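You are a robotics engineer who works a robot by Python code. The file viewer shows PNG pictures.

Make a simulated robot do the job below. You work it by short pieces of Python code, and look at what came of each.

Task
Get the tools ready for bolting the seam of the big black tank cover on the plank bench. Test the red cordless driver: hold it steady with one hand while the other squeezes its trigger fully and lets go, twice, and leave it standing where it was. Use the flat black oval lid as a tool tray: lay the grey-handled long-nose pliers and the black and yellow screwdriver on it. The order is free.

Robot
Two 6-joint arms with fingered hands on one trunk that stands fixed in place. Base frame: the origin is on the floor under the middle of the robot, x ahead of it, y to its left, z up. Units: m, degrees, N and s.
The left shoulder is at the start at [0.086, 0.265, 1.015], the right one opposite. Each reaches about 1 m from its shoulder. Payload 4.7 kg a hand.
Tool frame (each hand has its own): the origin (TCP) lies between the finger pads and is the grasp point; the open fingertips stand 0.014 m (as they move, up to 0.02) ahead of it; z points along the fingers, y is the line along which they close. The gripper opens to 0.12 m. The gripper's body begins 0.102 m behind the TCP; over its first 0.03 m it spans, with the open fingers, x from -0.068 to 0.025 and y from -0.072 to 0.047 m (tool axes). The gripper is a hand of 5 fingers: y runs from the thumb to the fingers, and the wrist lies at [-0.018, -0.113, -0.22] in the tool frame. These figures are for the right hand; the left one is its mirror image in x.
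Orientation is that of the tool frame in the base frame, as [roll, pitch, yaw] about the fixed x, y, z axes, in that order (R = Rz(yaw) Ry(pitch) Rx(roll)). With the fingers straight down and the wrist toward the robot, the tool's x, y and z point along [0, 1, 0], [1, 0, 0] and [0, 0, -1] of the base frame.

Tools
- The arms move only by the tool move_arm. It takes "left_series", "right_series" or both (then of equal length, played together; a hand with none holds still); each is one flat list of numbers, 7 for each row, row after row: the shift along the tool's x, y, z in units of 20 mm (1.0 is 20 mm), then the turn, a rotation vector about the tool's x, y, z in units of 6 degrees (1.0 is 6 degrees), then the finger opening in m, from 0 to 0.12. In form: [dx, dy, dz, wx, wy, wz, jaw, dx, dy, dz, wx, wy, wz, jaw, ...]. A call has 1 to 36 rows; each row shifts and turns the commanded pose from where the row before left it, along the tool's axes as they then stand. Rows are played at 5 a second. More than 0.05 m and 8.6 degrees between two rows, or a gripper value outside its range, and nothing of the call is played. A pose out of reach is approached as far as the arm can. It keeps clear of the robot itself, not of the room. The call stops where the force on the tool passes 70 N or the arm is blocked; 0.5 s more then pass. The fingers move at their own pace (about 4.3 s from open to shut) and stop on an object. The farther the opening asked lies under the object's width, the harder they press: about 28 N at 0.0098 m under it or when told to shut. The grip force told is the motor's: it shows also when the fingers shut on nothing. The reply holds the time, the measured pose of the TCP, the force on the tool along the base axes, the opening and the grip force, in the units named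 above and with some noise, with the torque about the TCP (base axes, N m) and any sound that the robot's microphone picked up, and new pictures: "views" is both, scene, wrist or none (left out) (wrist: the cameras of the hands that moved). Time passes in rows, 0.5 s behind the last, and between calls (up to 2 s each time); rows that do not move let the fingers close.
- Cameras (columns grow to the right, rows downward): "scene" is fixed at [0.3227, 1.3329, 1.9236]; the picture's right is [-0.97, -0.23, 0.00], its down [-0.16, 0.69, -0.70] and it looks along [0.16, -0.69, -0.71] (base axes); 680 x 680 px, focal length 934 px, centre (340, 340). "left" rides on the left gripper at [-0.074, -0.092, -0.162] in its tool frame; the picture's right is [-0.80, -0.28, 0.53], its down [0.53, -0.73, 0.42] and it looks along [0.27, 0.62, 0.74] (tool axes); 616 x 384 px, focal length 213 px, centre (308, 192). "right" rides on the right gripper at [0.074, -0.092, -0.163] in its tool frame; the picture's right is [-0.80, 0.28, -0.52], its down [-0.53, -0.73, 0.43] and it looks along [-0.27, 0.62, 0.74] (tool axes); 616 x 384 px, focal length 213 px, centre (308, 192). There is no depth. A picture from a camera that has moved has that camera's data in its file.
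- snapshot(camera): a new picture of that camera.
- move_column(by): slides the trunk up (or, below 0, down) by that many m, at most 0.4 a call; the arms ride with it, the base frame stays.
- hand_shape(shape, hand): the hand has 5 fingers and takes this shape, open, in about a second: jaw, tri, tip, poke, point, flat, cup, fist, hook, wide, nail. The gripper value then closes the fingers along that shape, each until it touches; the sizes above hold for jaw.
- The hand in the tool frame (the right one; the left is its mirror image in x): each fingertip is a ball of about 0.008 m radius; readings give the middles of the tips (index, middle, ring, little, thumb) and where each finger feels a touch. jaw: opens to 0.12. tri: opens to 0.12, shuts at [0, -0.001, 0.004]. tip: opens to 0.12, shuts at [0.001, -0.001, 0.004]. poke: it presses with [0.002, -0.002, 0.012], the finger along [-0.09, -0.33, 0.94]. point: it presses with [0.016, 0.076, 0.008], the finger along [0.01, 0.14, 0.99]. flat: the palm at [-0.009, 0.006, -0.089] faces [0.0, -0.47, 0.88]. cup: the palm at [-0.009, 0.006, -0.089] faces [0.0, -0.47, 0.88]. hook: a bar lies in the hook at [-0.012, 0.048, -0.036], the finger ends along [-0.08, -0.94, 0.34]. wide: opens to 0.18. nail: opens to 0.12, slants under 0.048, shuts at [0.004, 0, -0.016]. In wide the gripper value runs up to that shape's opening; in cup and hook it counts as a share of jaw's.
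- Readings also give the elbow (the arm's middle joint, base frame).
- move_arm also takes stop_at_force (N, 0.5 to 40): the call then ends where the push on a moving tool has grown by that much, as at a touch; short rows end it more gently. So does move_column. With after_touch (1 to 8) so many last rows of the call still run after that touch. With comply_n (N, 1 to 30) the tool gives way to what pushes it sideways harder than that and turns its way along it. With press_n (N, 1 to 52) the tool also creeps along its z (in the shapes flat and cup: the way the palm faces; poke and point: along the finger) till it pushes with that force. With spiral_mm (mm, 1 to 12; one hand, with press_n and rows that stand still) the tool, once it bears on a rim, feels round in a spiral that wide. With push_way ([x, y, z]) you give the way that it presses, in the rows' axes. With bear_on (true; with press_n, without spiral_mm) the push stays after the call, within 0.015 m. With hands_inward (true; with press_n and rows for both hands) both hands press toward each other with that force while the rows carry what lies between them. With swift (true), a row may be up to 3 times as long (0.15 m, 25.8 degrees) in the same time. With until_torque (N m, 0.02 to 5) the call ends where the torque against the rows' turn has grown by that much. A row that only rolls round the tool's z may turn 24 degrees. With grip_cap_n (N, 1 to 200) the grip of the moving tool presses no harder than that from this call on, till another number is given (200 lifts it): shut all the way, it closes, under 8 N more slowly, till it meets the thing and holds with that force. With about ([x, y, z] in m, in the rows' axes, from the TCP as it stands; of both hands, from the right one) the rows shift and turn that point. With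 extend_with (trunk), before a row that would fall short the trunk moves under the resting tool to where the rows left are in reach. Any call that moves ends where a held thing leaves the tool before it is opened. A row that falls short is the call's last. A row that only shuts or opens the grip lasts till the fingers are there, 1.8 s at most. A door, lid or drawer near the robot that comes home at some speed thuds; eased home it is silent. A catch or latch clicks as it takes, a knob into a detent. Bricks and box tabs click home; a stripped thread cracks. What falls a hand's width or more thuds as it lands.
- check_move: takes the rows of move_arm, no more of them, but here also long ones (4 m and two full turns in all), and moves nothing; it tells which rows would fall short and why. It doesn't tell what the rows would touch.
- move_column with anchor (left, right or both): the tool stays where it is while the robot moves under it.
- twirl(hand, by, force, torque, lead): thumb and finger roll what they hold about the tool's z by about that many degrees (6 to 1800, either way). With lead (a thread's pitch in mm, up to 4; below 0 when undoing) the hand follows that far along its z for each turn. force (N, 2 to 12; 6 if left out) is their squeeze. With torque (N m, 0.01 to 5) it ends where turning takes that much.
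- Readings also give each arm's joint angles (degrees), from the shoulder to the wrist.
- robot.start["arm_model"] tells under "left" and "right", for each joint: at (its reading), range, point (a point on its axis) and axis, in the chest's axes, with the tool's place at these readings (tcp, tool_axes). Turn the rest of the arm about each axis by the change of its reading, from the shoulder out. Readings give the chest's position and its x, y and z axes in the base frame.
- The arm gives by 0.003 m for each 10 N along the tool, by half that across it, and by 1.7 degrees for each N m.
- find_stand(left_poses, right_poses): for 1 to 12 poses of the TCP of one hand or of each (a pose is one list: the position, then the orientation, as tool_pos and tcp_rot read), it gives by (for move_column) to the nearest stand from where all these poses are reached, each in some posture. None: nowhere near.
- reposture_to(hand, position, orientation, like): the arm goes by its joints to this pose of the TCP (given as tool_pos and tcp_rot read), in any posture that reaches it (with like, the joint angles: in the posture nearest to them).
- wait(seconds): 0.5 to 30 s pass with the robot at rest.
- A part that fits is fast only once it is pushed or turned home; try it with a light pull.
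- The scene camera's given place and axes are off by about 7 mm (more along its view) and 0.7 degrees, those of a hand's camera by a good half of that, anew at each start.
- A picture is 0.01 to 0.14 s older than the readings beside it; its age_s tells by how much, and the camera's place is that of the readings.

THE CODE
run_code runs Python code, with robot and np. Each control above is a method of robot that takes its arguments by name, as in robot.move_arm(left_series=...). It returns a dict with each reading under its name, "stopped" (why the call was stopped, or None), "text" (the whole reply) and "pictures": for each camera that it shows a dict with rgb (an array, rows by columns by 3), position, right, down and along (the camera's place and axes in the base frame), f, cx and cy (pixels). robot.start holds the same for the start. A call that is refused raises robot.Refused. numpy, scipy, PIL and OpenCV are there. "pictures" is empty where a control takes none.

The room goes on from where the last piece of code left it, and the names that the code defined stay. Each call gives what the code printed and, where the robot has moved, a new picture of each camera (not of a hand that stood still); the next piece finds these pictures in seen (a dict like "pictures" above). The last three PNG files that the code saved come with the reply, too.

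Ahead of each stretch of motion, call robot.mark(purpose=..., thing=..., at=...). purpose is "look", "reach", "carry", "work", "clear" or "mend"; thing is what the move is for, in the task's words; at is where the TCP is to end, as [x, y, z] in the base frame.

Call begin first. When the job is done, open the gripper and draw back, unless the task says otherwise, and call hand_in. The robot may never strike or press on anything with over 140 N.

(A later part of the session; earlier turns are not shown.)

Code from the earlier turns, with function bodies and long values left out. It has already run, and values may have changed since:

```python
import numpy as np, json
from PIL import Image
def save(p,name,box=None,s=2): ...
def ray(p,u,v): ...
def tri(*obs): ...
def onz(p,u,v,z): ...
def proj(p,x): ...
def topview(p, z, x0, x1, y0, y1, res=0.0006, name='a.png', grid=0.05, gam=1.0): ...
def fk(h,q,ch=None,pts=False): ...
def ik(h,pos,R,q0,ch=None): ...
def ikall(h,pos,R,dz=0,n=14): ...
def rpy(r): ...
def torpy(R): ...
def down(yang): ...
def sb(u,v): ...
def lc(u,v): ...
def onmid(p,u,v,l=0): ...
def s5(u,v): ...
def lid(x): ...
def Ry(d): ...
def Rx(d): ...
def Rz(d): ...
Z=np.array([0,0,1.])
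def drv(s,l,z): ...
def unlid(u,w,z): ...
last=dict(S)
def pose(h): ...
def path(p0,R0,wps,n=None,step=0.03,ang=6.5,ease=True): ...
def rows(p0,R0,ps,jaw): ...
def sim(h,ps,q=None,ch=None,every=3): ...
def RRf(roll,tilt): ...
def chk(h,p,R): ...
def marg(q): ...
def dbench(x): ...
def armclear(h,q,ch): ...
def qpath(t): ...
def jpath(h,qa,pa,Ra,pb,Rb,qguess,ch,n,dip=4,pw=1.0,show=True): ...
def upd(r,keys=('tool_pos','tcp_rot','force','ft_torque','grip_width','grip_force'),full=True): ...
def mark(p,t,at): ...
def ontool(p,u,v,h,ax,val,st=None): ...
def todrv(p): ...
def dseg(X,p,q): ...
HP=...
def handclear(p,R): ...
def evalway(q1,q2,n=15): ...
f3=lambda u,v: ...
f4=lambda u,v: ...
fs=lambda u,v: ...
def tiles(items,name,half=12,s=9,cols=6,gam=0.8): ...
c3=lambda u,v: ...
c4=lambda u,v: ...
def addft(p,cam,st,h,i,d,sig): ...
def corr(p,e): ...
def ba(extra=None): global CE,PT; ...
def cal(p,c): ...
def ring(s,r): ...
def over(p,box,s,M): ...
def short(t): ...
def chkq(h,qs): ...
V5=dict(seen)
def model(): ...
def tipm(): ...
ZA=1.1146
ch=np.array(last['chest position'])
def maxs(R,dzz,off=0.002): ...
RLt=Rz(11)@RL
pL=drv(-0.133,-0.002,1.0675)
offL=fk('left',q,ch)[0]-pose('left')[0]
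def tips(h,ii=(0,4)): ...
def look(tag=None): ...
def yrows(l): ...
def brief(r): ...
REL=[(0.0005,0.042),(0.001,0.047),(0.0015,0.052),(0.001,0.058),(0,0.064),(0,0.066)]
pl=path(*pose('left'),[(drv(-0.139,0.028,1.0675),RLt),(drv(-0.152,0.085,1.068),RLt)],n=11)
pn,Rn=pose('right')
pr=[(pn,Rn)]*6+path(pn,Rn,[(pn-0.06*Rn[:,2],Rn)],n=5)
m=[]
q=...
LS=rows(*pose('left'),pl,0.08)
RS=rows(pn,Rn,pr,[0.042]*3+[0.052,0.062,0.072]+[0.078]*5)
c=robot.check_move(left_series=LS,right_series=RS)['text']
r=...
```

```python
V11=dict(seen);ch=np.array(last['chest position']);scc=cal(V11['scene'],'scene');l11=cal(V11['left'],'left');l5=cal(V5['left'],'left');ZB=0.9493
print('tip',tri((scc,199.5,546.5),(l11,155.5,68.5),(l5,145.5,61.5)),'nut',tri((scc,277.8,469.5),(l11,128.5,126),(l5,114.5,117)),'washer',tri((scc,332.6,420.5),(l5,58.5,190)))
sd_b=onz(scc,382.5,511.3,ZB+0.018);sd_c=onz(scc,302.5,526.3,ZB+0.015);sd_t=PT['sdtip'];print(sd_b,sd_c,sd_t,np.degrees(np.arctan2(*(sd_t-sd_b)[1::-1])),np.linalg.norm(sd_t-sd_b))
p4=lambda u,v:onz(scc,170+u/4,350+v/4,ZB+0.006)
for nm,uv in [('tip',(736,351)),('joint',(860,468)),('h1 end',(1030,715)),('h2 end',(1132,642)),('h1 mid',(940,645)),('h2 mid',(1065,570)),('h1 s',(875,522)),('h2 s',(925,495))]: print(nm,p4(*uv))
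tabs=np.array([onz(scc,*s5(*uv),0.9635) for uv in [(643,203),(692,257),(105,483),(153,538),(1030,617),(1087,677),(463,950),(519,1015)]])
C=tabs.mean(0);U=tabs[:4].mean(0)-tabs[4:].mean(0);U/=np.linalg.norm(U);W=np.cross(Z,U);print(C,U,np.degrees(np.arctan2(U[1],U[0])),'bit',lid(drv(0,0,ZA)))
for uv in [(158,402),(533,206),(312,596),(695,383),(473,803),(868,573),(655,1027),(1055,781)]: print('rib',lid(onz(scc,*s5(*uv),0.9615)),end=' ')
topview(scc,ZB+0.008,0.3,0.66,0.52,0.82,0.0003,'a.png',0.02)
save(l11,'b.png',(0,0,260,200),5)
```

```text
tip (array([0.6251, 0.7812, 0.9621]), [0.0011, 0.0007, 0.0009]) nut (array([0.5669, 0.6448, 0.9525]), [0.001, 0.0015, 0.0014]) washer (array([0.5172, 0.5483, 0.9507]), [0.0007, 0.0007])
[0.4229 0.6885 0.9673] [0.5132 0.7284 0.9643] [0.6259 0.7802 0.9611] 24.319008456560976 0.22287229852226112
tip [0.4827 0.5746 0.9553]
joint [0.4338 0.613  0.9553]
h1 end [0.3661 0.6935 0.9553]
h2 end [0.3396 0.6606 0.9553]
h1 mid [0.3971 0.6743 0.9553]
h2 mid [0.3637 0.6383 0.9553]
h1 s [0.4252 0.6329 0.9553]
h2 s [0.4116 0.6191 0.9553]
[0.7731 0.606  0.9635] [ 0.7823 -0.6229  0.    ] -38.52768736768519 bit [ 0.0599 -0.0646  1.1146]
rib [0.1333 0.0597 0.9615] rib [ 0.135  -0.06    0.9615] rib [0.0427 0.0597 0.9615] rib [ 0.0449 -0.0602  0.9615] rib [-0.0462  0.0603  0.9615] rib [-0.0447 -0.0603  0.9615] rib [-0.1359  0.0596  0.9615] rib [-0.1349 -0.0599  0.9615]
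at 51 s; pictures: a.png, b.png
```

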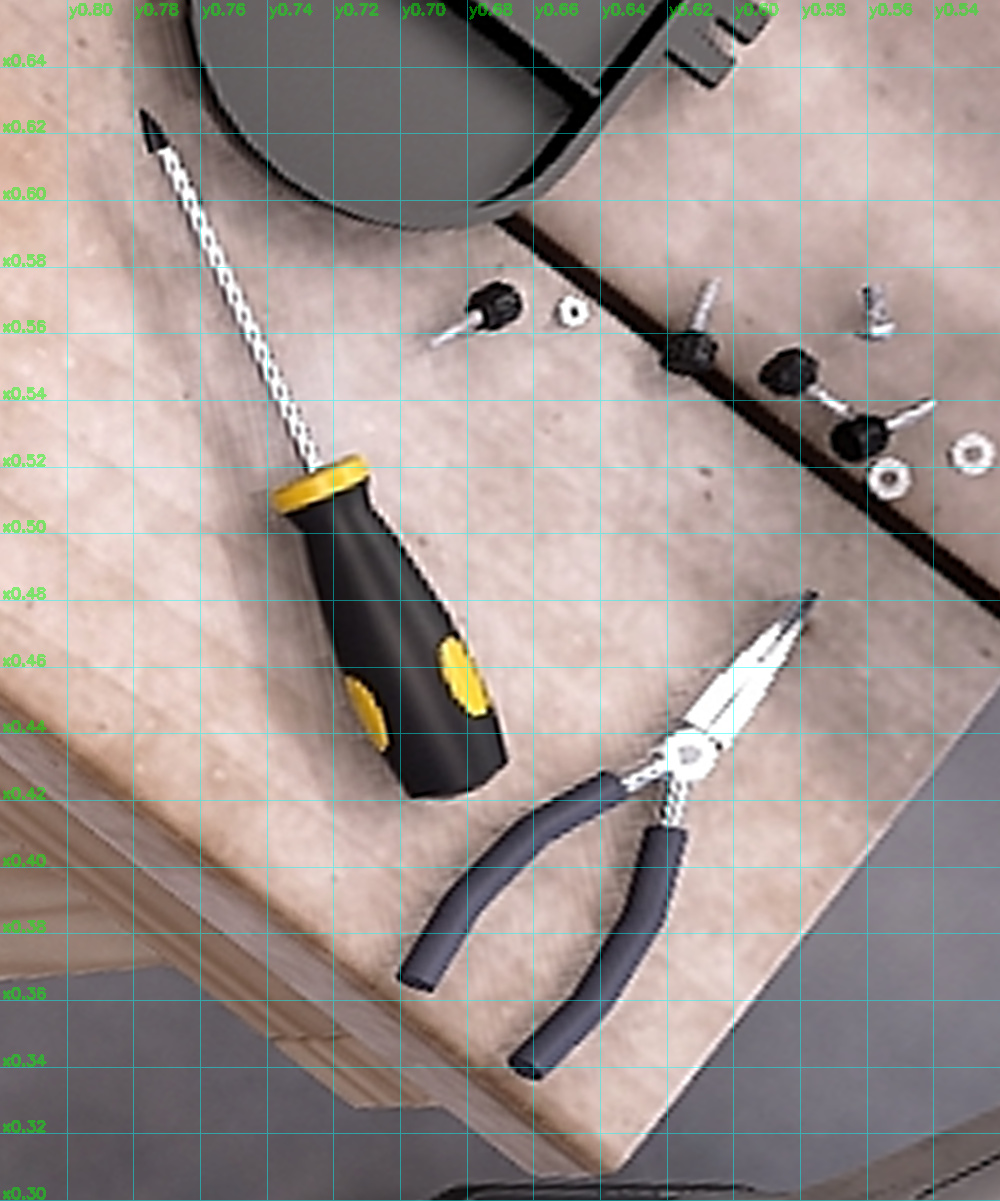

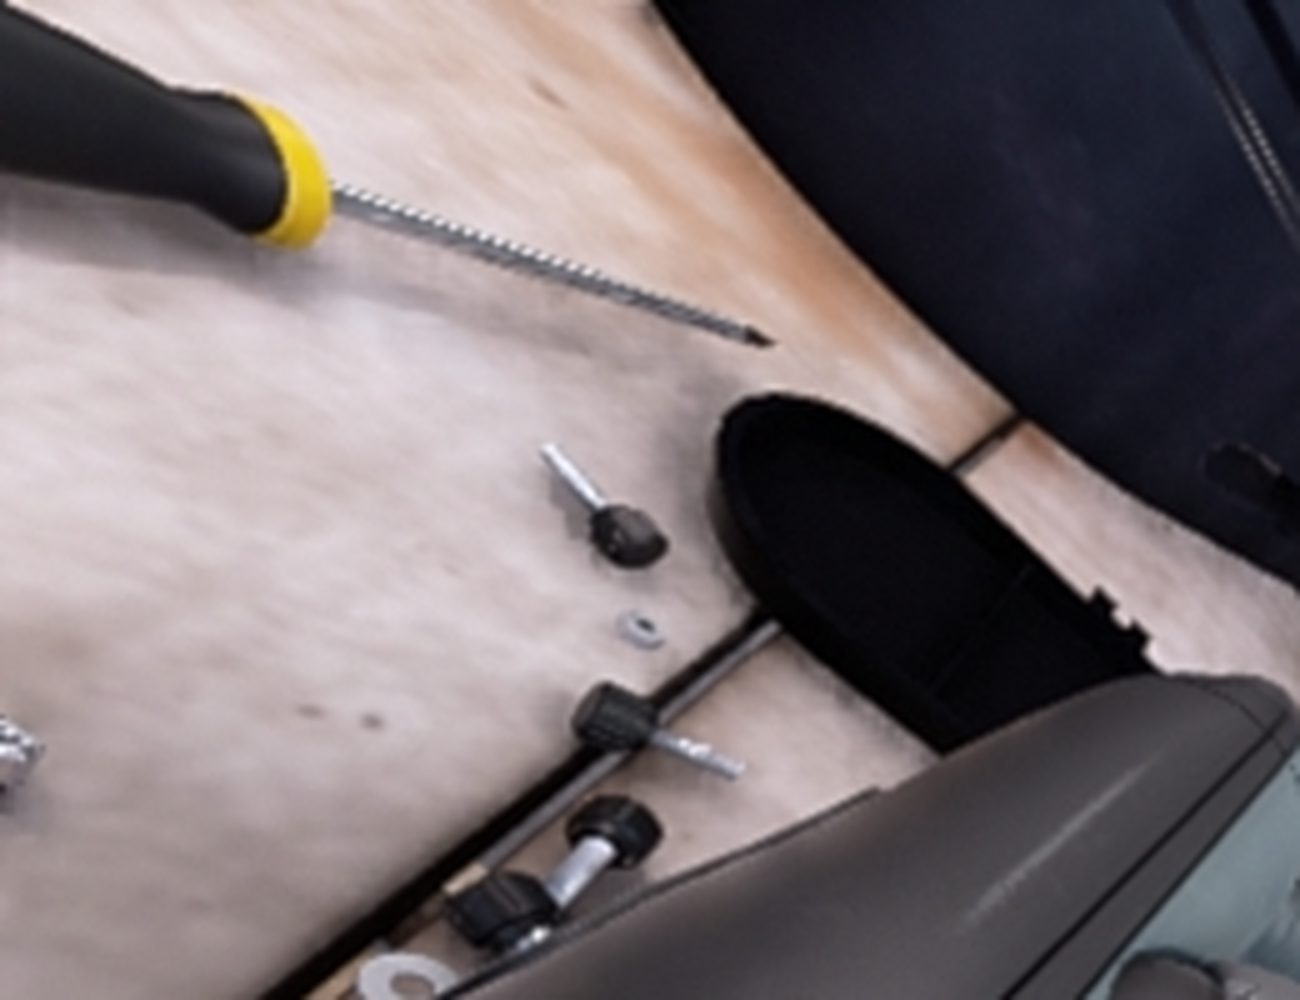

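```python
UP=0.30
sdA=24.3;sdD=np.array([np.cos(np.radians(sdA)),np.sin(np.radians(sdA)),0])
Rsd=down(sdA+90)@Ry(-16);psd=np.array([0.4229,0.6885,ZB+0.018])+0.047*sdD
q=np.array(last['left_joint angles']);pn,Rn=pose('left')
for d in np.linspace(0,UP,7):
    q,e=ik('left',pn,Rn,q,ch+Z*d);print(round(d,2),q.round(0),round(e,4),np.array(armclear('left',q,ch+Z*d)))
c2=ch+Z*UP;RP=pose('right')[0]+Z*UP+(HP[:,:3]*[-1,1,1])@pose('right')[1].T
pl=path(pn,Rn,[(psd+Z*0.06,Rsd),(psd+Z*0.035,Rsd)],step=0.025,ang=6)
q=sim('left',pl,q,c2,2);print(np.min([handclear(*x) for x in pl[:-4]],0))
lidA=np.degrees(np.arctan2(U[1],U[0]))
Rput=down(lidA+90-2)@Ry(-16);pput=unlid(0.010,0.014,ZB+0.024)
print('carry');pc=path(psd,Rsd,[(psd+Z*0.055,Rsd),(unlid(-0.08,0.02,1.025),Rput),(pput+Z*0.04,Rput),(pput,Rput)],step=0.025,ang=6);q=sim('left',pc,q,c2,4);print(np.min([handclear(*x) for x in pc],0))
Rpl=down(51.7);ppl=np.array([0.392,0.646,ZB+0.014])
print('to pliers');pc=path(pput,Rput,[(pput+Z*0.06,Rput),(ppl+Z*0.05,Rpl),(ppl,Rpl)],step=0.025,ang=6);q=sim('left',pc,q,c2,3);print(np.min([handclear(*x) for x in pc],0))
```

```text
0.0 [ 11.  59.   0. 138.  -0. -67. 147.] 0.0 [0.141 0.079 0.156]
0.05 [  6.  52.   0. 135.  -6. -61. 144.] 0.0 [0.168 0.105 0.156]
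0.1 [  2.  45.   0. 132. -11. -54. 142.] 0.0 [0.201 0.131 0.156]
0.15 [ -1.  39.   0. 128. -15. -46. 140.] 0.0 [0.235 0.15  0.156]
0.2 [ -4.  33.   0. 122. -20. -38. 141.] 0.0 [0.268 0.156 0.156]
0.25 [ -6.  29.   0. 116. -27. -30. 143.] 0.0 [0.296 0.156 0.156]
0.3 [ -7.  25.   0. 109. -37. -22. 151.] 0.0 [0.323 0.156 0.156]
0 [0.619 0.448 1.066] [ -7.  26.   0. 110. -33. -25. 147.] err 0.0 elb [0.05 0.45 1.02] wr [0.37 0.43 1.05]
2 [0.601 0.478 1.061] [ -9.  30.   0. 116. -21. -38. 139.] err 0.0 elb [0.04 0.48 1.04] wr [0.36 0.44 1.09]
4 [0.581 0.514 1.056] [ -9.  36.   0. 121. -13. -54. 135.] err 0.0 elb [0.04 0.52 1.06] wr [0.35 0.45 1.12]
6 [0.56  0.549 1.051] [ -8.  43.   0. 123.  -5. -68. 134.] err 0.0 elb [0.04 0.56 1.09] wr [0.35 0.47 1.16]
8 [0.539 0.584 1.046] [ -7.  49.   0. 123.   2. -81. 134.] err 0.0 elb [0.06 0.59 1.12] wr [0.36 0.48 1.19]
10 [0.518 0.619 1.04 ] [ -5.  54.   0. 121.  10. -91. 133.] err 0.0 elb [0.07 0.61 1.15] wr [0.38 0.5  1.21]
12 [0.497 0.655 1.035] [  -2.   57.    0.  117.   16. -100.  130.] err 0.0 elb [0.09 0.62 1.17] wr [0.4  0.53 1.23]
14 [0.476 0.69  1.03 ] [   1.   59.    0.  111.   20. -108.  126.] err 0.0 elb [0.11 0.63 1.18] wr [0.43 0.56 1.23]
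16 [0.466 0.708 1.011] [   3.   57.    0.  105.   18. -110.  122.] err 0.0 elb [0.12 0.62 1.17] wr [0.44 0.57 1.22]
17 [0.466 0.708 1.002] [   3.   56.    0.  105.   17. -109.  122.] err 0.0 elb [0.12 0.62 1.17] wr [0.44 0.57 1.21]
[0.0408 0.0292 0.3234 0.2455]
carry
0 [0.466 0.708 0.976] [   2.   53.    0.  102.   14. -107.  121.] err 0.0 elb [0.12 0.61 1.15] wr [0.44 0.57 1.18]
4 [0.505 0.702 1.023] [   6.   57.    0.  104.   18. -105.  113.] err 0.0 elb [0.14 0.62 1.17] wr [0.46 0.57 1.23]
8 [0.596 0.689 1.024] [ 12.  54.   0.  95.  18. -88.  90.] err 0.0 elb [0.18 0.61 1.17] wr [0.5  0.59 1.23]
12 [0.687 0.677 1.025] [ 22.  51.   0.  80.  26. -72.  63.] err 0.0 elb [0.24 0.59 1.17] wr [0.56 0.62 1.23]
16 [0.766 0.633 1.018] [ 32.  44.   0.  66.  25. -67.  49.] err 0.0 elb [0.31 0.54 1.17] wr [0.63 0.6  1.22]
20 [0.79  0.611 0.973] [ 35.  39.   0.  59.  20. -61.  49.] err 0.0 elb [0.34 0.51 1.16] wr [0.66 0.58 1.18]
[ 0.0163 -0.0105  0.2806  0.0783]
to pliers
0 [0.79  0.611 0.982] [ 35.  39.   0.  60.  20. -62.  49.] err 0.0 elb [0.34 0.51 1.16] wr [0.66 0.58 1.19]
3 [0.774 0.612 1.03 ] [ 34.  43.   0.  68.  22. -70.  51.] err 0.0 elb [0.33 0.53 1.17] wr [0.64 0.58 1.24]
6 [0.704 0.618 1.029] [ 25.  47.   0.  83.  24. -77.  55.] err 0.0 elb [0.26 0.56 1.16] wr [0.58 0.57 1.24]
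9 [0.632 0.625 1.025] [ 15.  52.   0.  95.  27. -80.  60.] err 0.0 elb [0.2  0.59 1.16] wr [0.52 0.57 1.24]
12 [0.56  0.631 1.022] [  6.  58.   0. 105.  29. -82.  66.] err 0.0 elb [0.14 0.63 1.18] wr [0.45 0.57 1.24]
15 [0.488 0.638 1.018] [ -5.  65.   0. 114.  31. -80.  74.] err 0.0 elb [0.07 0.65 1.22] wr [0.39 0.57 1.24]
18 [0.416 0.644 1.014] [-18.  74.   0. 121.  31. -75.  84.] err 0.0 elb [0.02 0.67 1.29] wr [0.33 0.57 1.23]
21 [0.392 0.646 0.972] [-21.  68.   0. 120.  25. -74.  81.] err 0.0 elb [-0.    0.66  1.25] wr [0.31 0.57 1.19]
22 [0.392 0.646 0.963] [-20.  66.   0. 119.  24. -74.  79.] err 0.0 elb [-0.    0.65  1.24] wr [0.31 0.57 1.18]
[ 0.0236 -0.0207  0.2644  0.0821]
at 51 s; pictures: none, as the robot has not moved
```

```python
mark('reach','black and yellow screwdriver',psd+Z*0.035)
r=upd(robot.move_column(by=UP,anchor='left'))
ch=np.array(last['chest position'])
if r['stopped'] is None and abs(ch[2]-c2[2])<0.01:
    brief(robot.hand_shape(shape='tri',hand='left'))
    pl=path(*pose('left'),[(psd+Z*0.06,Rsd),(psd+Z*0.035,Rsd)],step=0.025,ang=6)
    LS=rows(*pose('left'),pl,0.052)
    c=robot.check_move(left_series=LS)['text'];print(c)
    if c.startswith('every'):
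        upd(robot.move_arm(left_series=LS));print(pl[-1][0])
```

```text
t: 55.6
left_tool_pos: [0.6228, 0.442, 1.0667]
left_tcp_rot: [68.4, 89.8, 44.7]
left_force: [0.2, 0.6, 0.1]
left_ft_torque: [0.01, 0.0, 0.02]
left_grip_width: 0.0775
left_grip_force: 0.1
left_shape: tip
left_fingertips: [[0.0002, 0.0476, 0.0045], [0.0098, -0.0039, -0.0555], [0.0302, -0.0079, -0.0657], [0.0445, -0.0095, -0.0746], [0.0, -0.0487, 0.0029]]
left_joint angles: [-7.1, 25.1, 0.0, 110.5, -35.8, -22.9, 149.2]
left_elbow: [0.0465, 0.4498, 1.013]
right_tool_pos: [0.6668, 0.3094, 1.4431]
right_tcp_rot: [119.5, 35.5, -171.8]
right_force: [-0.1, -0.2, 0.3]
right_ft_torque: [0.01, -0.02, 0.0]
right_grip_width: 0.0784
right_grip_force: 0.0
right_shape: tri
right_fingertips: [[0.0102, 0.0483, 0.005], [-0.0097, 0.0462, 0.0053], [-0.0305, -0.008, -0.0657], [-0.0426, -0.0105, -0.0736], [-0.0002, -0.0492, 0.0033]]
right_joint angles: [76.1, -10.5, 0.0, 56.0, 93.8, -69.5, -90.5]
right_elbow: [0.4614, -0.0876, 1.3025]
trunk travel left (down, up): [-0.88, 0.06]
chest position: [0.0059, 0.0029, 1.4006]
chest axes: [[1.0, 0.0, -0.0038], [0.0, 1.0, -0.0023], [0.0038, 0.0023, 1.0]]
{'stopped': None, 't': 56.5, 'left_tool_pos': [0.6228, 0.4424, 1.0681], 'left_force': [0.3, 0.3, -0.5], 'left_grip_width': 0.117, 'left_grip_force': 0.1, 'right_tool_pos': [0.6668, 0.3093, 1.4436], 'right_force': [-0.4, -0.8, 0.0], 'right_grip_width': 0.0784, 'right_grip_force': 0.0}
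every row is in reach
left fingertips at the last pose, as now bent (base frame): [[0.448, 0.773, 1.001], [0.432, 0.759, 0.994], [0.426, 0.681, 1.058], [0.413, 0.672, 1.061], [0.495, 0.645, 1.0]]
t: 60.7
left_tool_pos: [0.4647, 0.7077, 1.0026]
left_tcp_rot: [180.0, 16.0, -155.9]
left_force: [-0.8, 0.3, 0.4]
left_ft_torque: [0.01, 0.01, 0.03]
left_grip_width: 0.0507
left_grip_force: 0.2
left_shape: tri
left_fingertips: [[-0.0103, 0.0339, 0.0047], [0.0099, 0.0348, 0.0038], [0.029, -0.0073, -0.0661], [0.0431, -0.0102, -0.0728], [-0.0006, -0.0353, 0.0038]]
left_joint angles: [2.2, 56.5, 0.0, 106.4, 17.4, -110.2, 122.7]
left_elbow: [0.1182, 0.6224, 1.1665]
right_tool_pos: [0.6688, 0.3098, 1.4437]
right_tcp_rot: [119.5, 35.5, -171.8]
right_force: [-0.5, -0.7, -0.1]
right_ft_torque: [0.0, 0.0, 0.0]
right_grip_width: 0.0784
right_grip_force: 0.1
right_shape: tri
right_fingertips: [[0.0102, 0.0483, 0.005], [-0.0097, 0.0462, 0.0053], [-0.0305, -0.008, -0.0657], [-0.0426, -0.0105, -0.0736], [-0.0002, -0.0492, 0.0033]]
right_joint angles: [76.1, -10.4, 0.0, 56.2, 93.9, -69.5, -90.3]
right_elbow: [0.465, -0.0916, 1.3016]
left joints allow a turn about the tool's z of: [110.0, -10.0]
trunk travel left (down, up): [-0.88, 0.06]
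chest position: [0.0052, 0.0038, 1.4003]
chest axes: [[1.0, 0.0, -0.004], [0.0, 1.0, -0.0031], [0.004, 0.0031, 1.0]]
[0.4657 0.7078 1.0023]
at 61 s; pictures: scene, right, left
```

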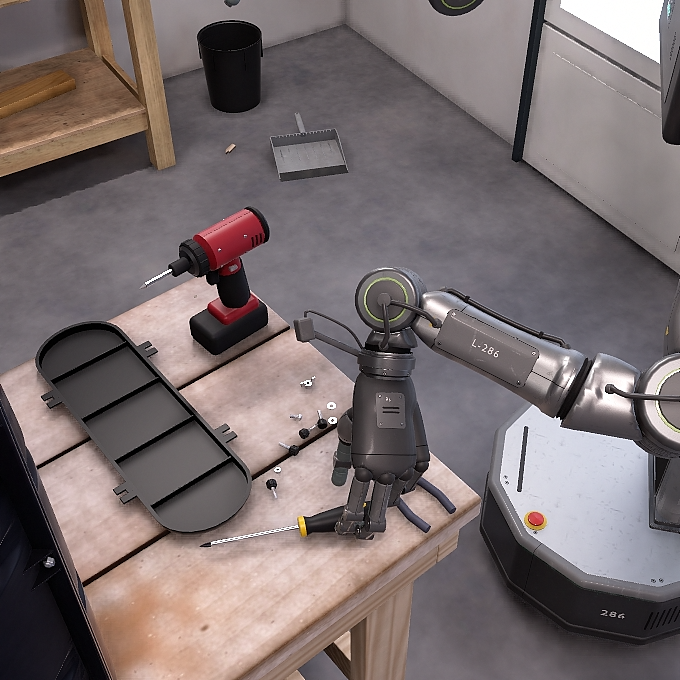

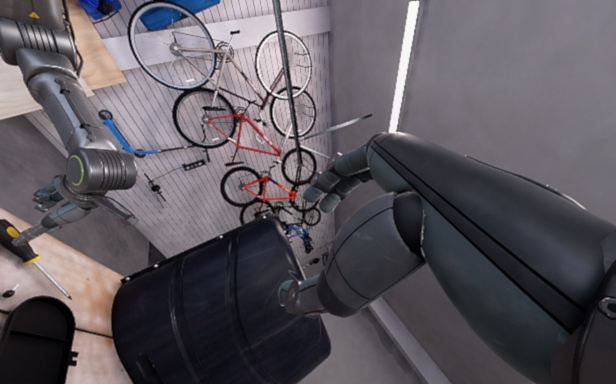

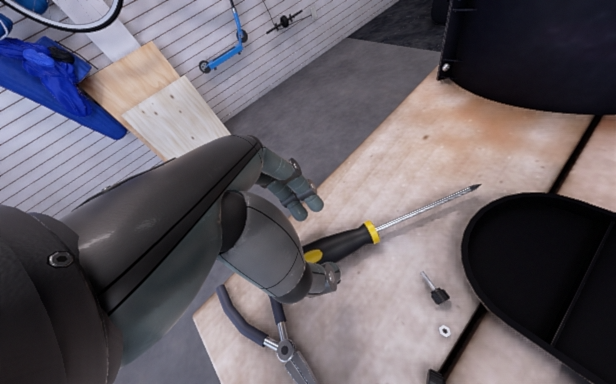

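```python
V12=dict(seen);ch=np.array(last['chest position']);l12=cal(V12['left'],'left')
print('tip',tri((scc,199.5,546.5),(l12,481.5,184)),'nut',tri((scc,277.8,469.5),(l12,445,331)),'joint',tri((scc,385,466.5),(l12,285,350)),'collar',tri((scc,302.5,526.3),(l12,371.5,233)))
def sdmodel(b_,t_):
    d=(t_-b_)/np.linalg.norm(t_-b_);e1=np.cross(Z,d);e1/=np.linalg.norm(e1);e2=np.cross(d,e1)
    return [[b_,t_]]+[[b_+d*s+r*(e1*np.cos(t)+e2*np.sin(t)) for t in np.linspace(0,6.283,30)] for s,r in ((0.035,.0172),(0.06,.0148),(0.099,.0135))]
Image.fromarray(over(l12,(190,160,500,384),5,sdmodel(sd_b,sd_t)+[[p4(736,351),p4(860,468),p4(875,522),p4(940,645),p4(1030,715)],[p4(860,468),p4(925,495),p4(1065,570),p4(1132,642)]])).save('a.png')
```

```text
tip (array([0.6268, 0.7811, 0.9635]), [0.001, 0.001]) nut (array([0.569 , 0.6443, 0.9526]), [0.001, 0.001]) joint (array([0.4339, 0.6127, 0.9558]), [0.0, 0.0]) collar (array([0.5145, 0.7266, 0.9613]), [0.0007, 0.0007])
at 61 s; pictures: a.png
```

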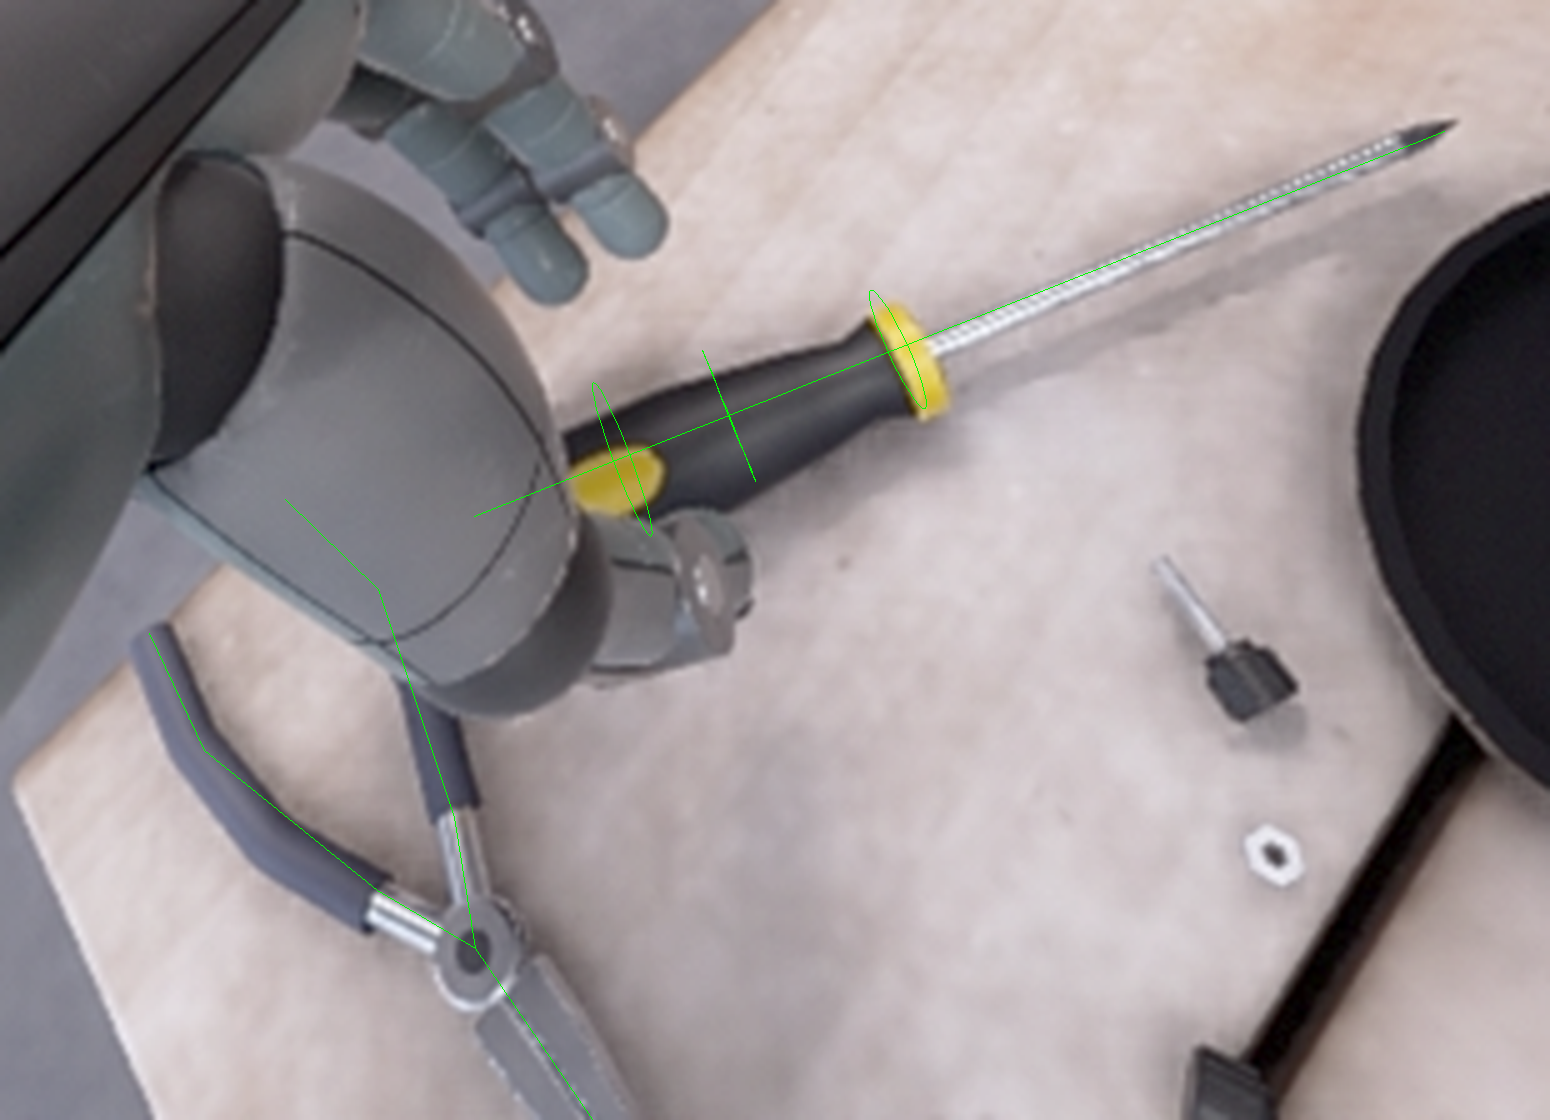

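```python
sd_b=onz(scc,382.5,511.3,0.9627);sd_t=np.array([0.626,0.7808,0.9625]);sdD=sd_t-sd_b;sdD[2]=0;sdD/=np.linalg.norm(sdD);sdA=np.degrees(np.arctan2(sdD[1],sdD[0]))
Rsd=down(sdA+90)@Ry(-15);psd=sd_b+0.049*sdD;psd[2]=0.9648;print(sd_b,sdA,psd)
mark('reach','black and yellow screwdriver',psd)
pl=path(*pose('left'),[(psd+Z*0.02,Rsd),(psd,Rsd)],n=7)
r=brief(robot.move_arm(left_series=rows(*pose('left'),pl,0.046),stop_at_force=4,grip_cap_n=16))
if r['stopped'] is None:
    r=upd(robot.move_arm(left_series=[0,0,0,0,0,0,0.012]*3,grip_cap_n=16))
```

```text
[0.4233 0.6854 0.9627] 25.203846117237216 [0.4676 0.7063 0.9648]
{'stopped': "stopped in row 7 (left hand): the force on the tool changed by as much as was asked; the commanded pose now lies on the row's line, as far along as the tool got", 't': 63.4, 'left_tool_pos': [0.4687, 0.7065, 0.9674], 'left_force': [-1.1, 0.7, 3.2], 'left_grip_width': 0.0459, 'left_grip_force': 0.0, 'left_touch': [None, [0.0146, 0.0298, 0.0146], None, None, None], 'right_tool_pos': [0.6685, 0.3099, 1.4439], 'right_force': [-0.2, 0.5, 0.0], 'right_grip_width': 0.0784, 'right_grip_force': 0.1}
at 63 s; pictures: scene, left
```

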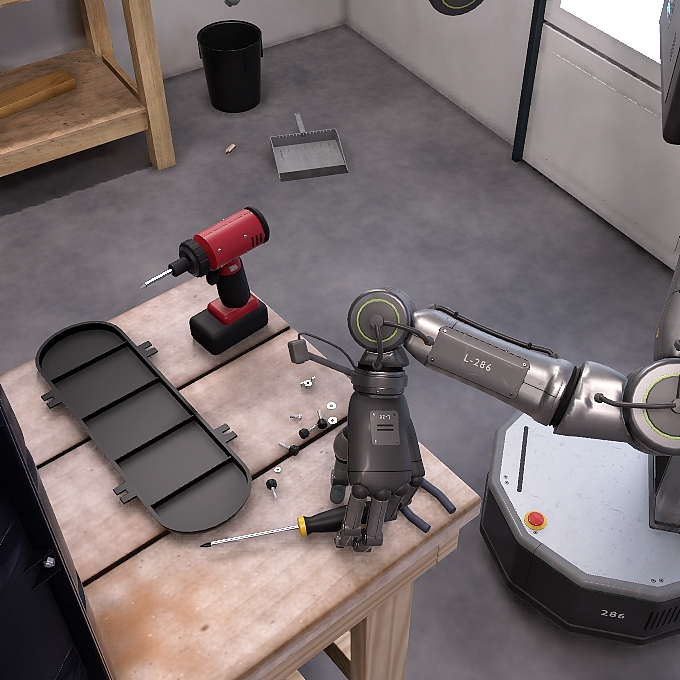

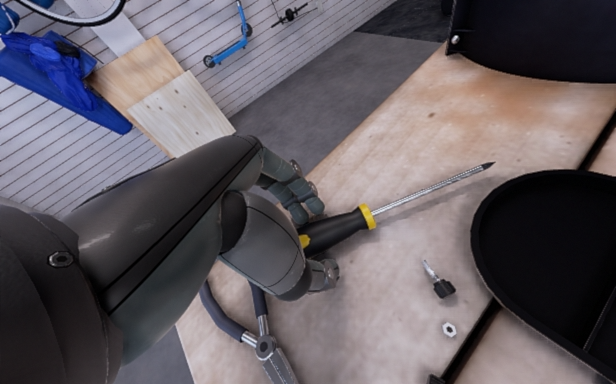

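```python
pn,Rn=pose('left')
r=upd(robot.move_arm(left_series=rows(pn,Rn,[(pn+Z*0.001,Rn)]*4,[0.04,0.012,0.012,0.012]),grip_cap_n=16,views='both'))
Image.fromarray(over(r['pictures']['left'],(230,130,510,320),5,[])).save('a.png')
```

```text
t: 64.8
left_tool_pos: [0.4688, 0.705, 0.9679]
left_tcp_rot: [179.9, 15.3, -154.5]
left_force: [-0.3, -0.2, 2.2]
left_mean force: [-0.26, 0.32, 1.27]
left_ft_torque: [0.01, -0.02, -0.03]
left_grip_width: 0.0284
left_grip_force: 15.8
left_shape: tri
left_fingertips: [[-0.0097, 0.0218, 0.0044], [0.0104, 0.0231, 0.0043], [0.0302, -0.007, -0.0758], [0.0431, -0.0084, -0.0827], [-0.0011, -0.0196, 0.0032]]
left_touch: [[-0.0073, 0.0168, 0.0069], [0.0096, 0.0177, 0.0019], -, -, [0.0, -0.0124, 0.0061]]
left_joint angles: [3.0, 52.0, 0.0, 102.4, 12.9, -108.8, 120.9]
left_elbow: [0.1208, 0.605, 1.1388]
right_tool_pos: [0.6686, 0.3096, 1.4439]
right_tcp_rot: [119.5, 35.5, -171.8]
right_force: [0.2, -0.1, -0.2]
right_mean force: [0.18, -0.26, 0.2]
right_ft_torque: [-0.02, 0.03, -0.01]
right_grip_width: 0.0784
right_grip_force: 0.0
right_shape: tri
right_fingertips: [[0.0102, 0.0483, 0.005], [-0.0097, 0.0462, 0.0053], [-0.0305, -0.008, -0.0657], [-0.0426, -0.0105, -0.0736], [-0.0002, -0.0492, 0.0033]]
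right_joint angles: [76.1, -10.4, 0.0, 56.2, 93.9, -69.5, -90.4]
right_elbow: [0.4688, -0.0915, 1.304]
left joints allow a turn about the tool's z of: [110.0, -10.0]
trunk travel left (down, up): [-0.878, 0.062]
chest position: [0.0046, 0.0046, 1.4005]
chest axes: [[1.0, 0.0, -0.0037], [0.0, 1.0, -0.0028], [0.0037, 0.0028, 1.0]]
at 65 s; pictures: scene, left, a.png
```

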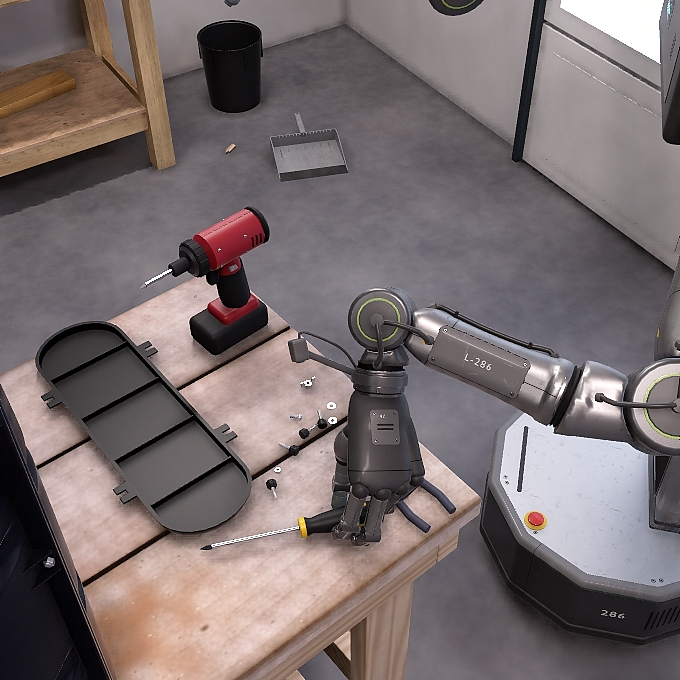

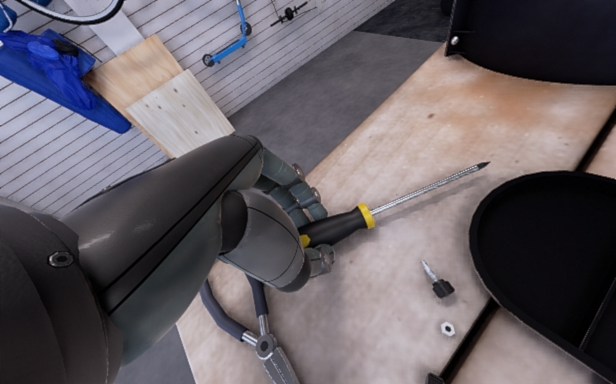

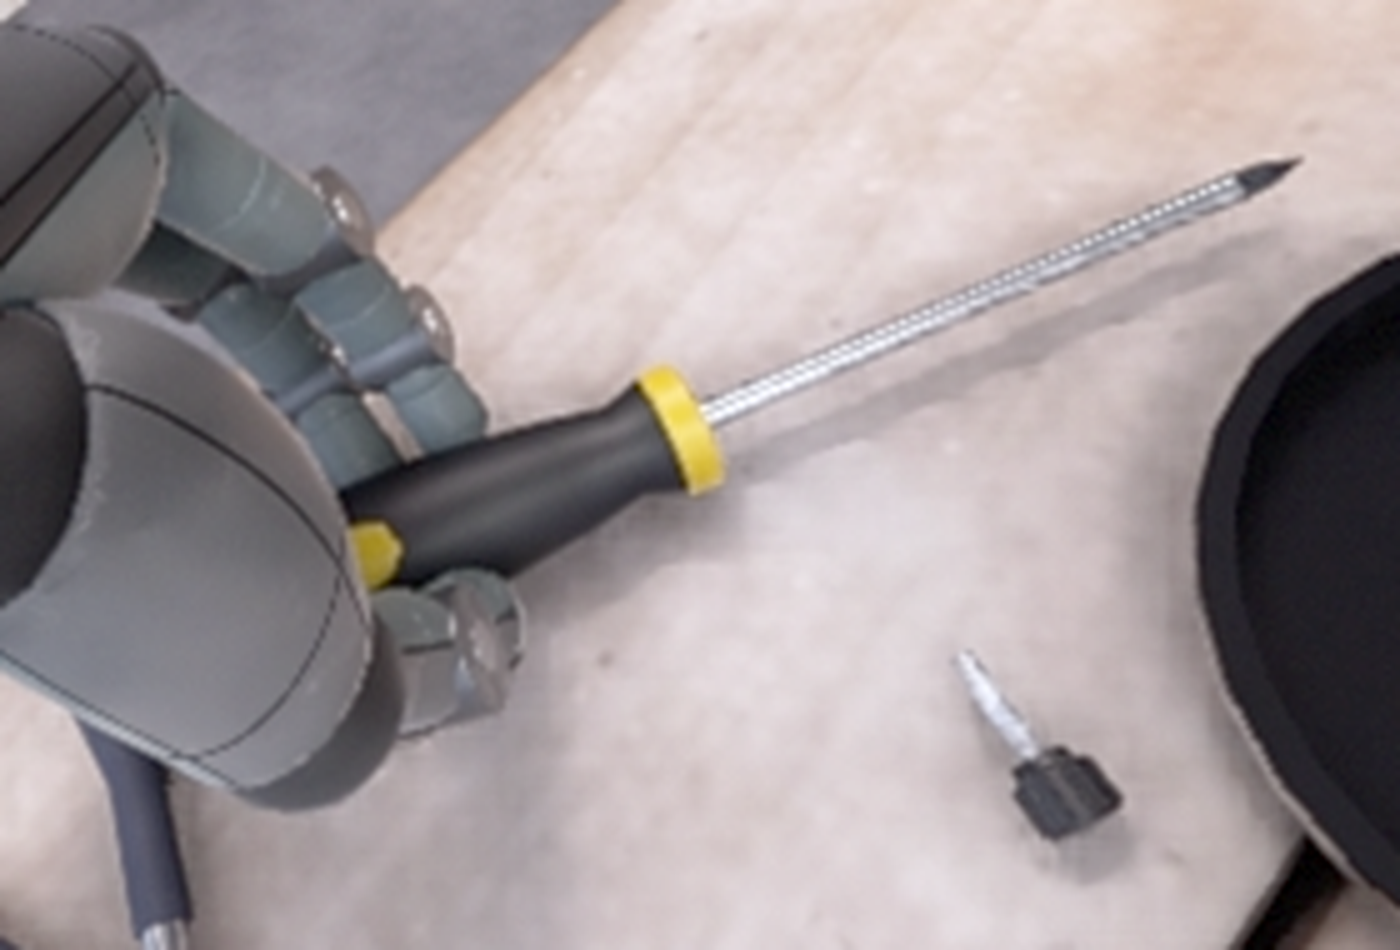

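```python
pn,Rn=pose('left');G1=(pn.copy(),Rn.copy())
s13=cal(seen['scene'],'scene');l13=cal(seen['left'],'left')
tp=tri((s13,199.5,550),(l13,490.5,161.5));cl=tri((s13,303,527.5),(l13,366.8,215.8));print(tp,cl)
d=tp[0]-cl[0];ang=np.degrees(np.arctan2(d[1],d[0]));print(ang)
Rput=Rz(lidA-1.5-ang)@Rn;pput=unlid(0.013,0.014,pn[2]+0.008)
print('tip at put',lid(pput+Rput@Rn.T@(tp[0]-pn)))
pc=path(pn,Rn,[(pn+Z*0.05,Rn),(unlid(-0.07,0.02,1.02),Rput),(pput+Z*0.028,Rput)],step=0.022,ang=5.5)
print(len(pc),np.min([handclear(*x) for x in pc+[(pput,Rput)]],0))
LS=rows(pn,Rn,pc,0.012);c=robot.check_move(left_series=LS)['text'];print(c)
if c.startswith('every'):
    mark('carry','black and yellow screwdriver',pput)
    r=upd(robot.move_arm(left_series=LS));print(lid(pose('left')[0]))
```

```text
(array([0.626 , 0.7843, 0.9612]), [0.0011, 0.0011]) (array([0.5143, 0.7284, 0.9615]), [0.0016, 0.0016])
26.585565239757813
tip at put [0.189  0.01   0.9692]
21 [ 0.0161 -0.0087  0.2737  0.0777]
every row is in reach
left fingertips at the last pose, as now bent (base frame): [[0.814, 0.619, 1.001], [0.8, 0.632, 0.996], [0.751, 0.636, 1.068], [0.739, 0.645, 1.071], [0.781, 0.594, 1.0]]
t: 70.2
left_tool_pos: [0.7924, 0.6077, 1.0045]
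left_tcp_rot: [180.0, 15.4, 138.8]
left_force: [-0.5, -0.1, 0.2]
left_ft_torque: [-0.02, -0.02, 0.0]
left_grip_width: 0.0265
left_grip_force: 16.3
left_shape: tri
left_fingertips: [[-0.011, 0.0195, 0.0041], [0.0113, 0.0212, 0.0042], [0.03, -0.0044, -0.078], [0.0442, -0.0067, -0.0844], [-0.0015, -0.0187, 0.0016]]
left_touch: [[-0.0077, 0.0155, 0.0069], [0.0094, 0.0162, 0.0029], -, -, [0.0004, -0.0134, 0.0047]]
left_joint angles: [35.2, 40.3, 0.0, 64.2, 20.6, -66.7, 49.0]
left_elbow: [0.3387, 0.5157, 1.1639]
right_tool_pos: [0.6689, 0.31, 1.4438]
right_tcp_rot: [119.5, 35.5, -171.8]
right_force: [0.1, -0.1, -0.6]
right_ft_torque: [-0.04, -0.02, 0.0]
right_grip_width: 0.0784
right_grip_force: 0.1
right_shape: tri
right_fingertips: [[0.0102, 0.0483, 0.005], [-0.0097, 0.0462, 0.0053], [-0.0305, -0.008, -0.0657], [-0.0426, -0.0105, -0.0736], [-0.0002, -0.0492, 0.0033]]
right_joint angles: [76.0, -10.5, 0.0, 56.7, 93.6, -69.5, -90.0]
right_elbow: [0.4678, -0.0874, 1.3012]
left joints allow a turn about the tool's z of: [70.0, -60.0]
trunk travel left (down, up): [-0.878, 0.062]
chest position: [0.0074, 0.004, 1.4011]
chest axes: [[1.0, -0.0001, -0.0052], [0.0, 1.0, -0.0028], [0.0052, 0.0028, 1.0]]
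[0.0141 0.0133 1.0045]
at 70 s; pictures: scene, left
```

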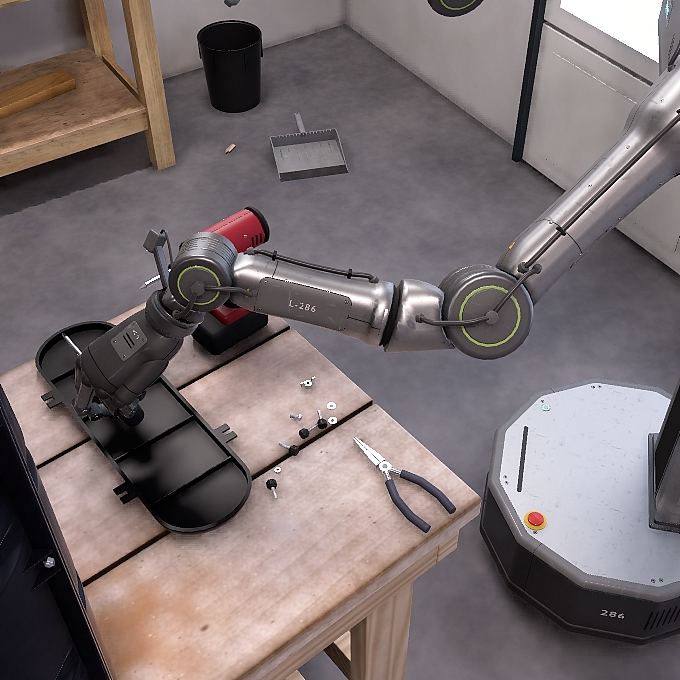

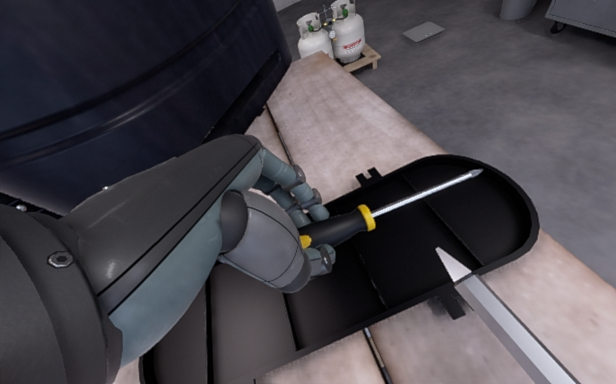

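```python
pn,Rn=pose('left');print('camera',lid(cal(seen['left'],'left')['position']))
print('tip',lid(tri((cal(seen['scene'],'scene'),60,329),(cal(seen['left'],'left'),484,169))[0]))
pe=pn.copy();pe[2]=0.970
mark('carry','black and yellow screwdriver',pe)
ps=[(pn+(pe-pn)*t,Rn) for t in (0.14,0.28,0.42,0.55,0.65,0.72,0.79,0.86,0.93,1)]
r=upd(robot.move_arm(left_series=rows(pn,Rn,ps,0.012),stop_at_force=3,views='both'))
Image.fromarray(over(r['pictures']['left'],(200,110,616,384),3,[])).save('a.png')
```

```text
camera [ 0.0341 -0.0803  1.1854]
tip [0.1913 0.0106 0.9859]
t: 72.3
left_tool_pos: [0.7913, 0.6086, 0.9793]
left_tcp_rot: [-179.9, 15.5, 138.8]
left_force: [-0.5, 0.1, 1.0]
left_ft_torque: [-0.02, -0.04, 0.01]
left_grip_width: 0.027
left_grip_force: 15.8
left_shape: tri
left_fingertips: [[-0.0096, 0.0201, 0.004], [0.0113, 0.0212, 0.0042], [0.03, -0.0044, -0.078], [0.0442, -0.0067, -0.0844], [-0.0015, -0.0187, 0.0016]]
left_touch: [[-0.0072, 0.0153, 0.0062], [0.0099, 0.0159, 0.0029], -, -, [0.0006, -0.0133, 0.0048]]
left_joint angles: [34.6, 39.2, 0.0, 61.7, 20.0, -63.7, 48.5]
left_elbow: [0.3336, 0.5072, 1.1595]
right_tool_pos: [0.6689, 0.3099, 1.4439]
right_tcp_rot: [119.5, 35.5, -171.8]
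right_force: [0.1, -0.2, 0.0]
right_ft_torque: [-0.03, 0.0, 0.0]
right_grip_width: 0.0784
right_grip_force: 0.1
right_shape: tri
right_fingertips: [[0.0102, 0.0483, 0.005], [-0.0097, 0.0462, 0.0053], [-0.0305, -0.008, -0.0657], [-0.0426, -0.0105, -0.0736], [-0.0002, -0.0492, 0.0033]]
right_joint angles: [76.0, -10.5, 0.0, 56.6, 93.6, -69.5, -90.1]
right_elbow: [0.4678, -0.0874, 1.3012]
left joints allow a turn about the tool's z of: [70.0, -60.0]
trunk travel left (down, up): [-0.878, 0.062]
chest position: [0.0071, 0.0038, 1.4011]
chest axes: [[1.0, 0.0, -0.005], [0.0, 1.0, -0.0027], [0.005, 0.0027, 1.0]]
stopped in row 8 (left hand): the force on the tool changed by as much as was asked; the commanded pose now lies on the row's line, as far along as the tool got
at 72 s; pictures: scene, left, a.png
```

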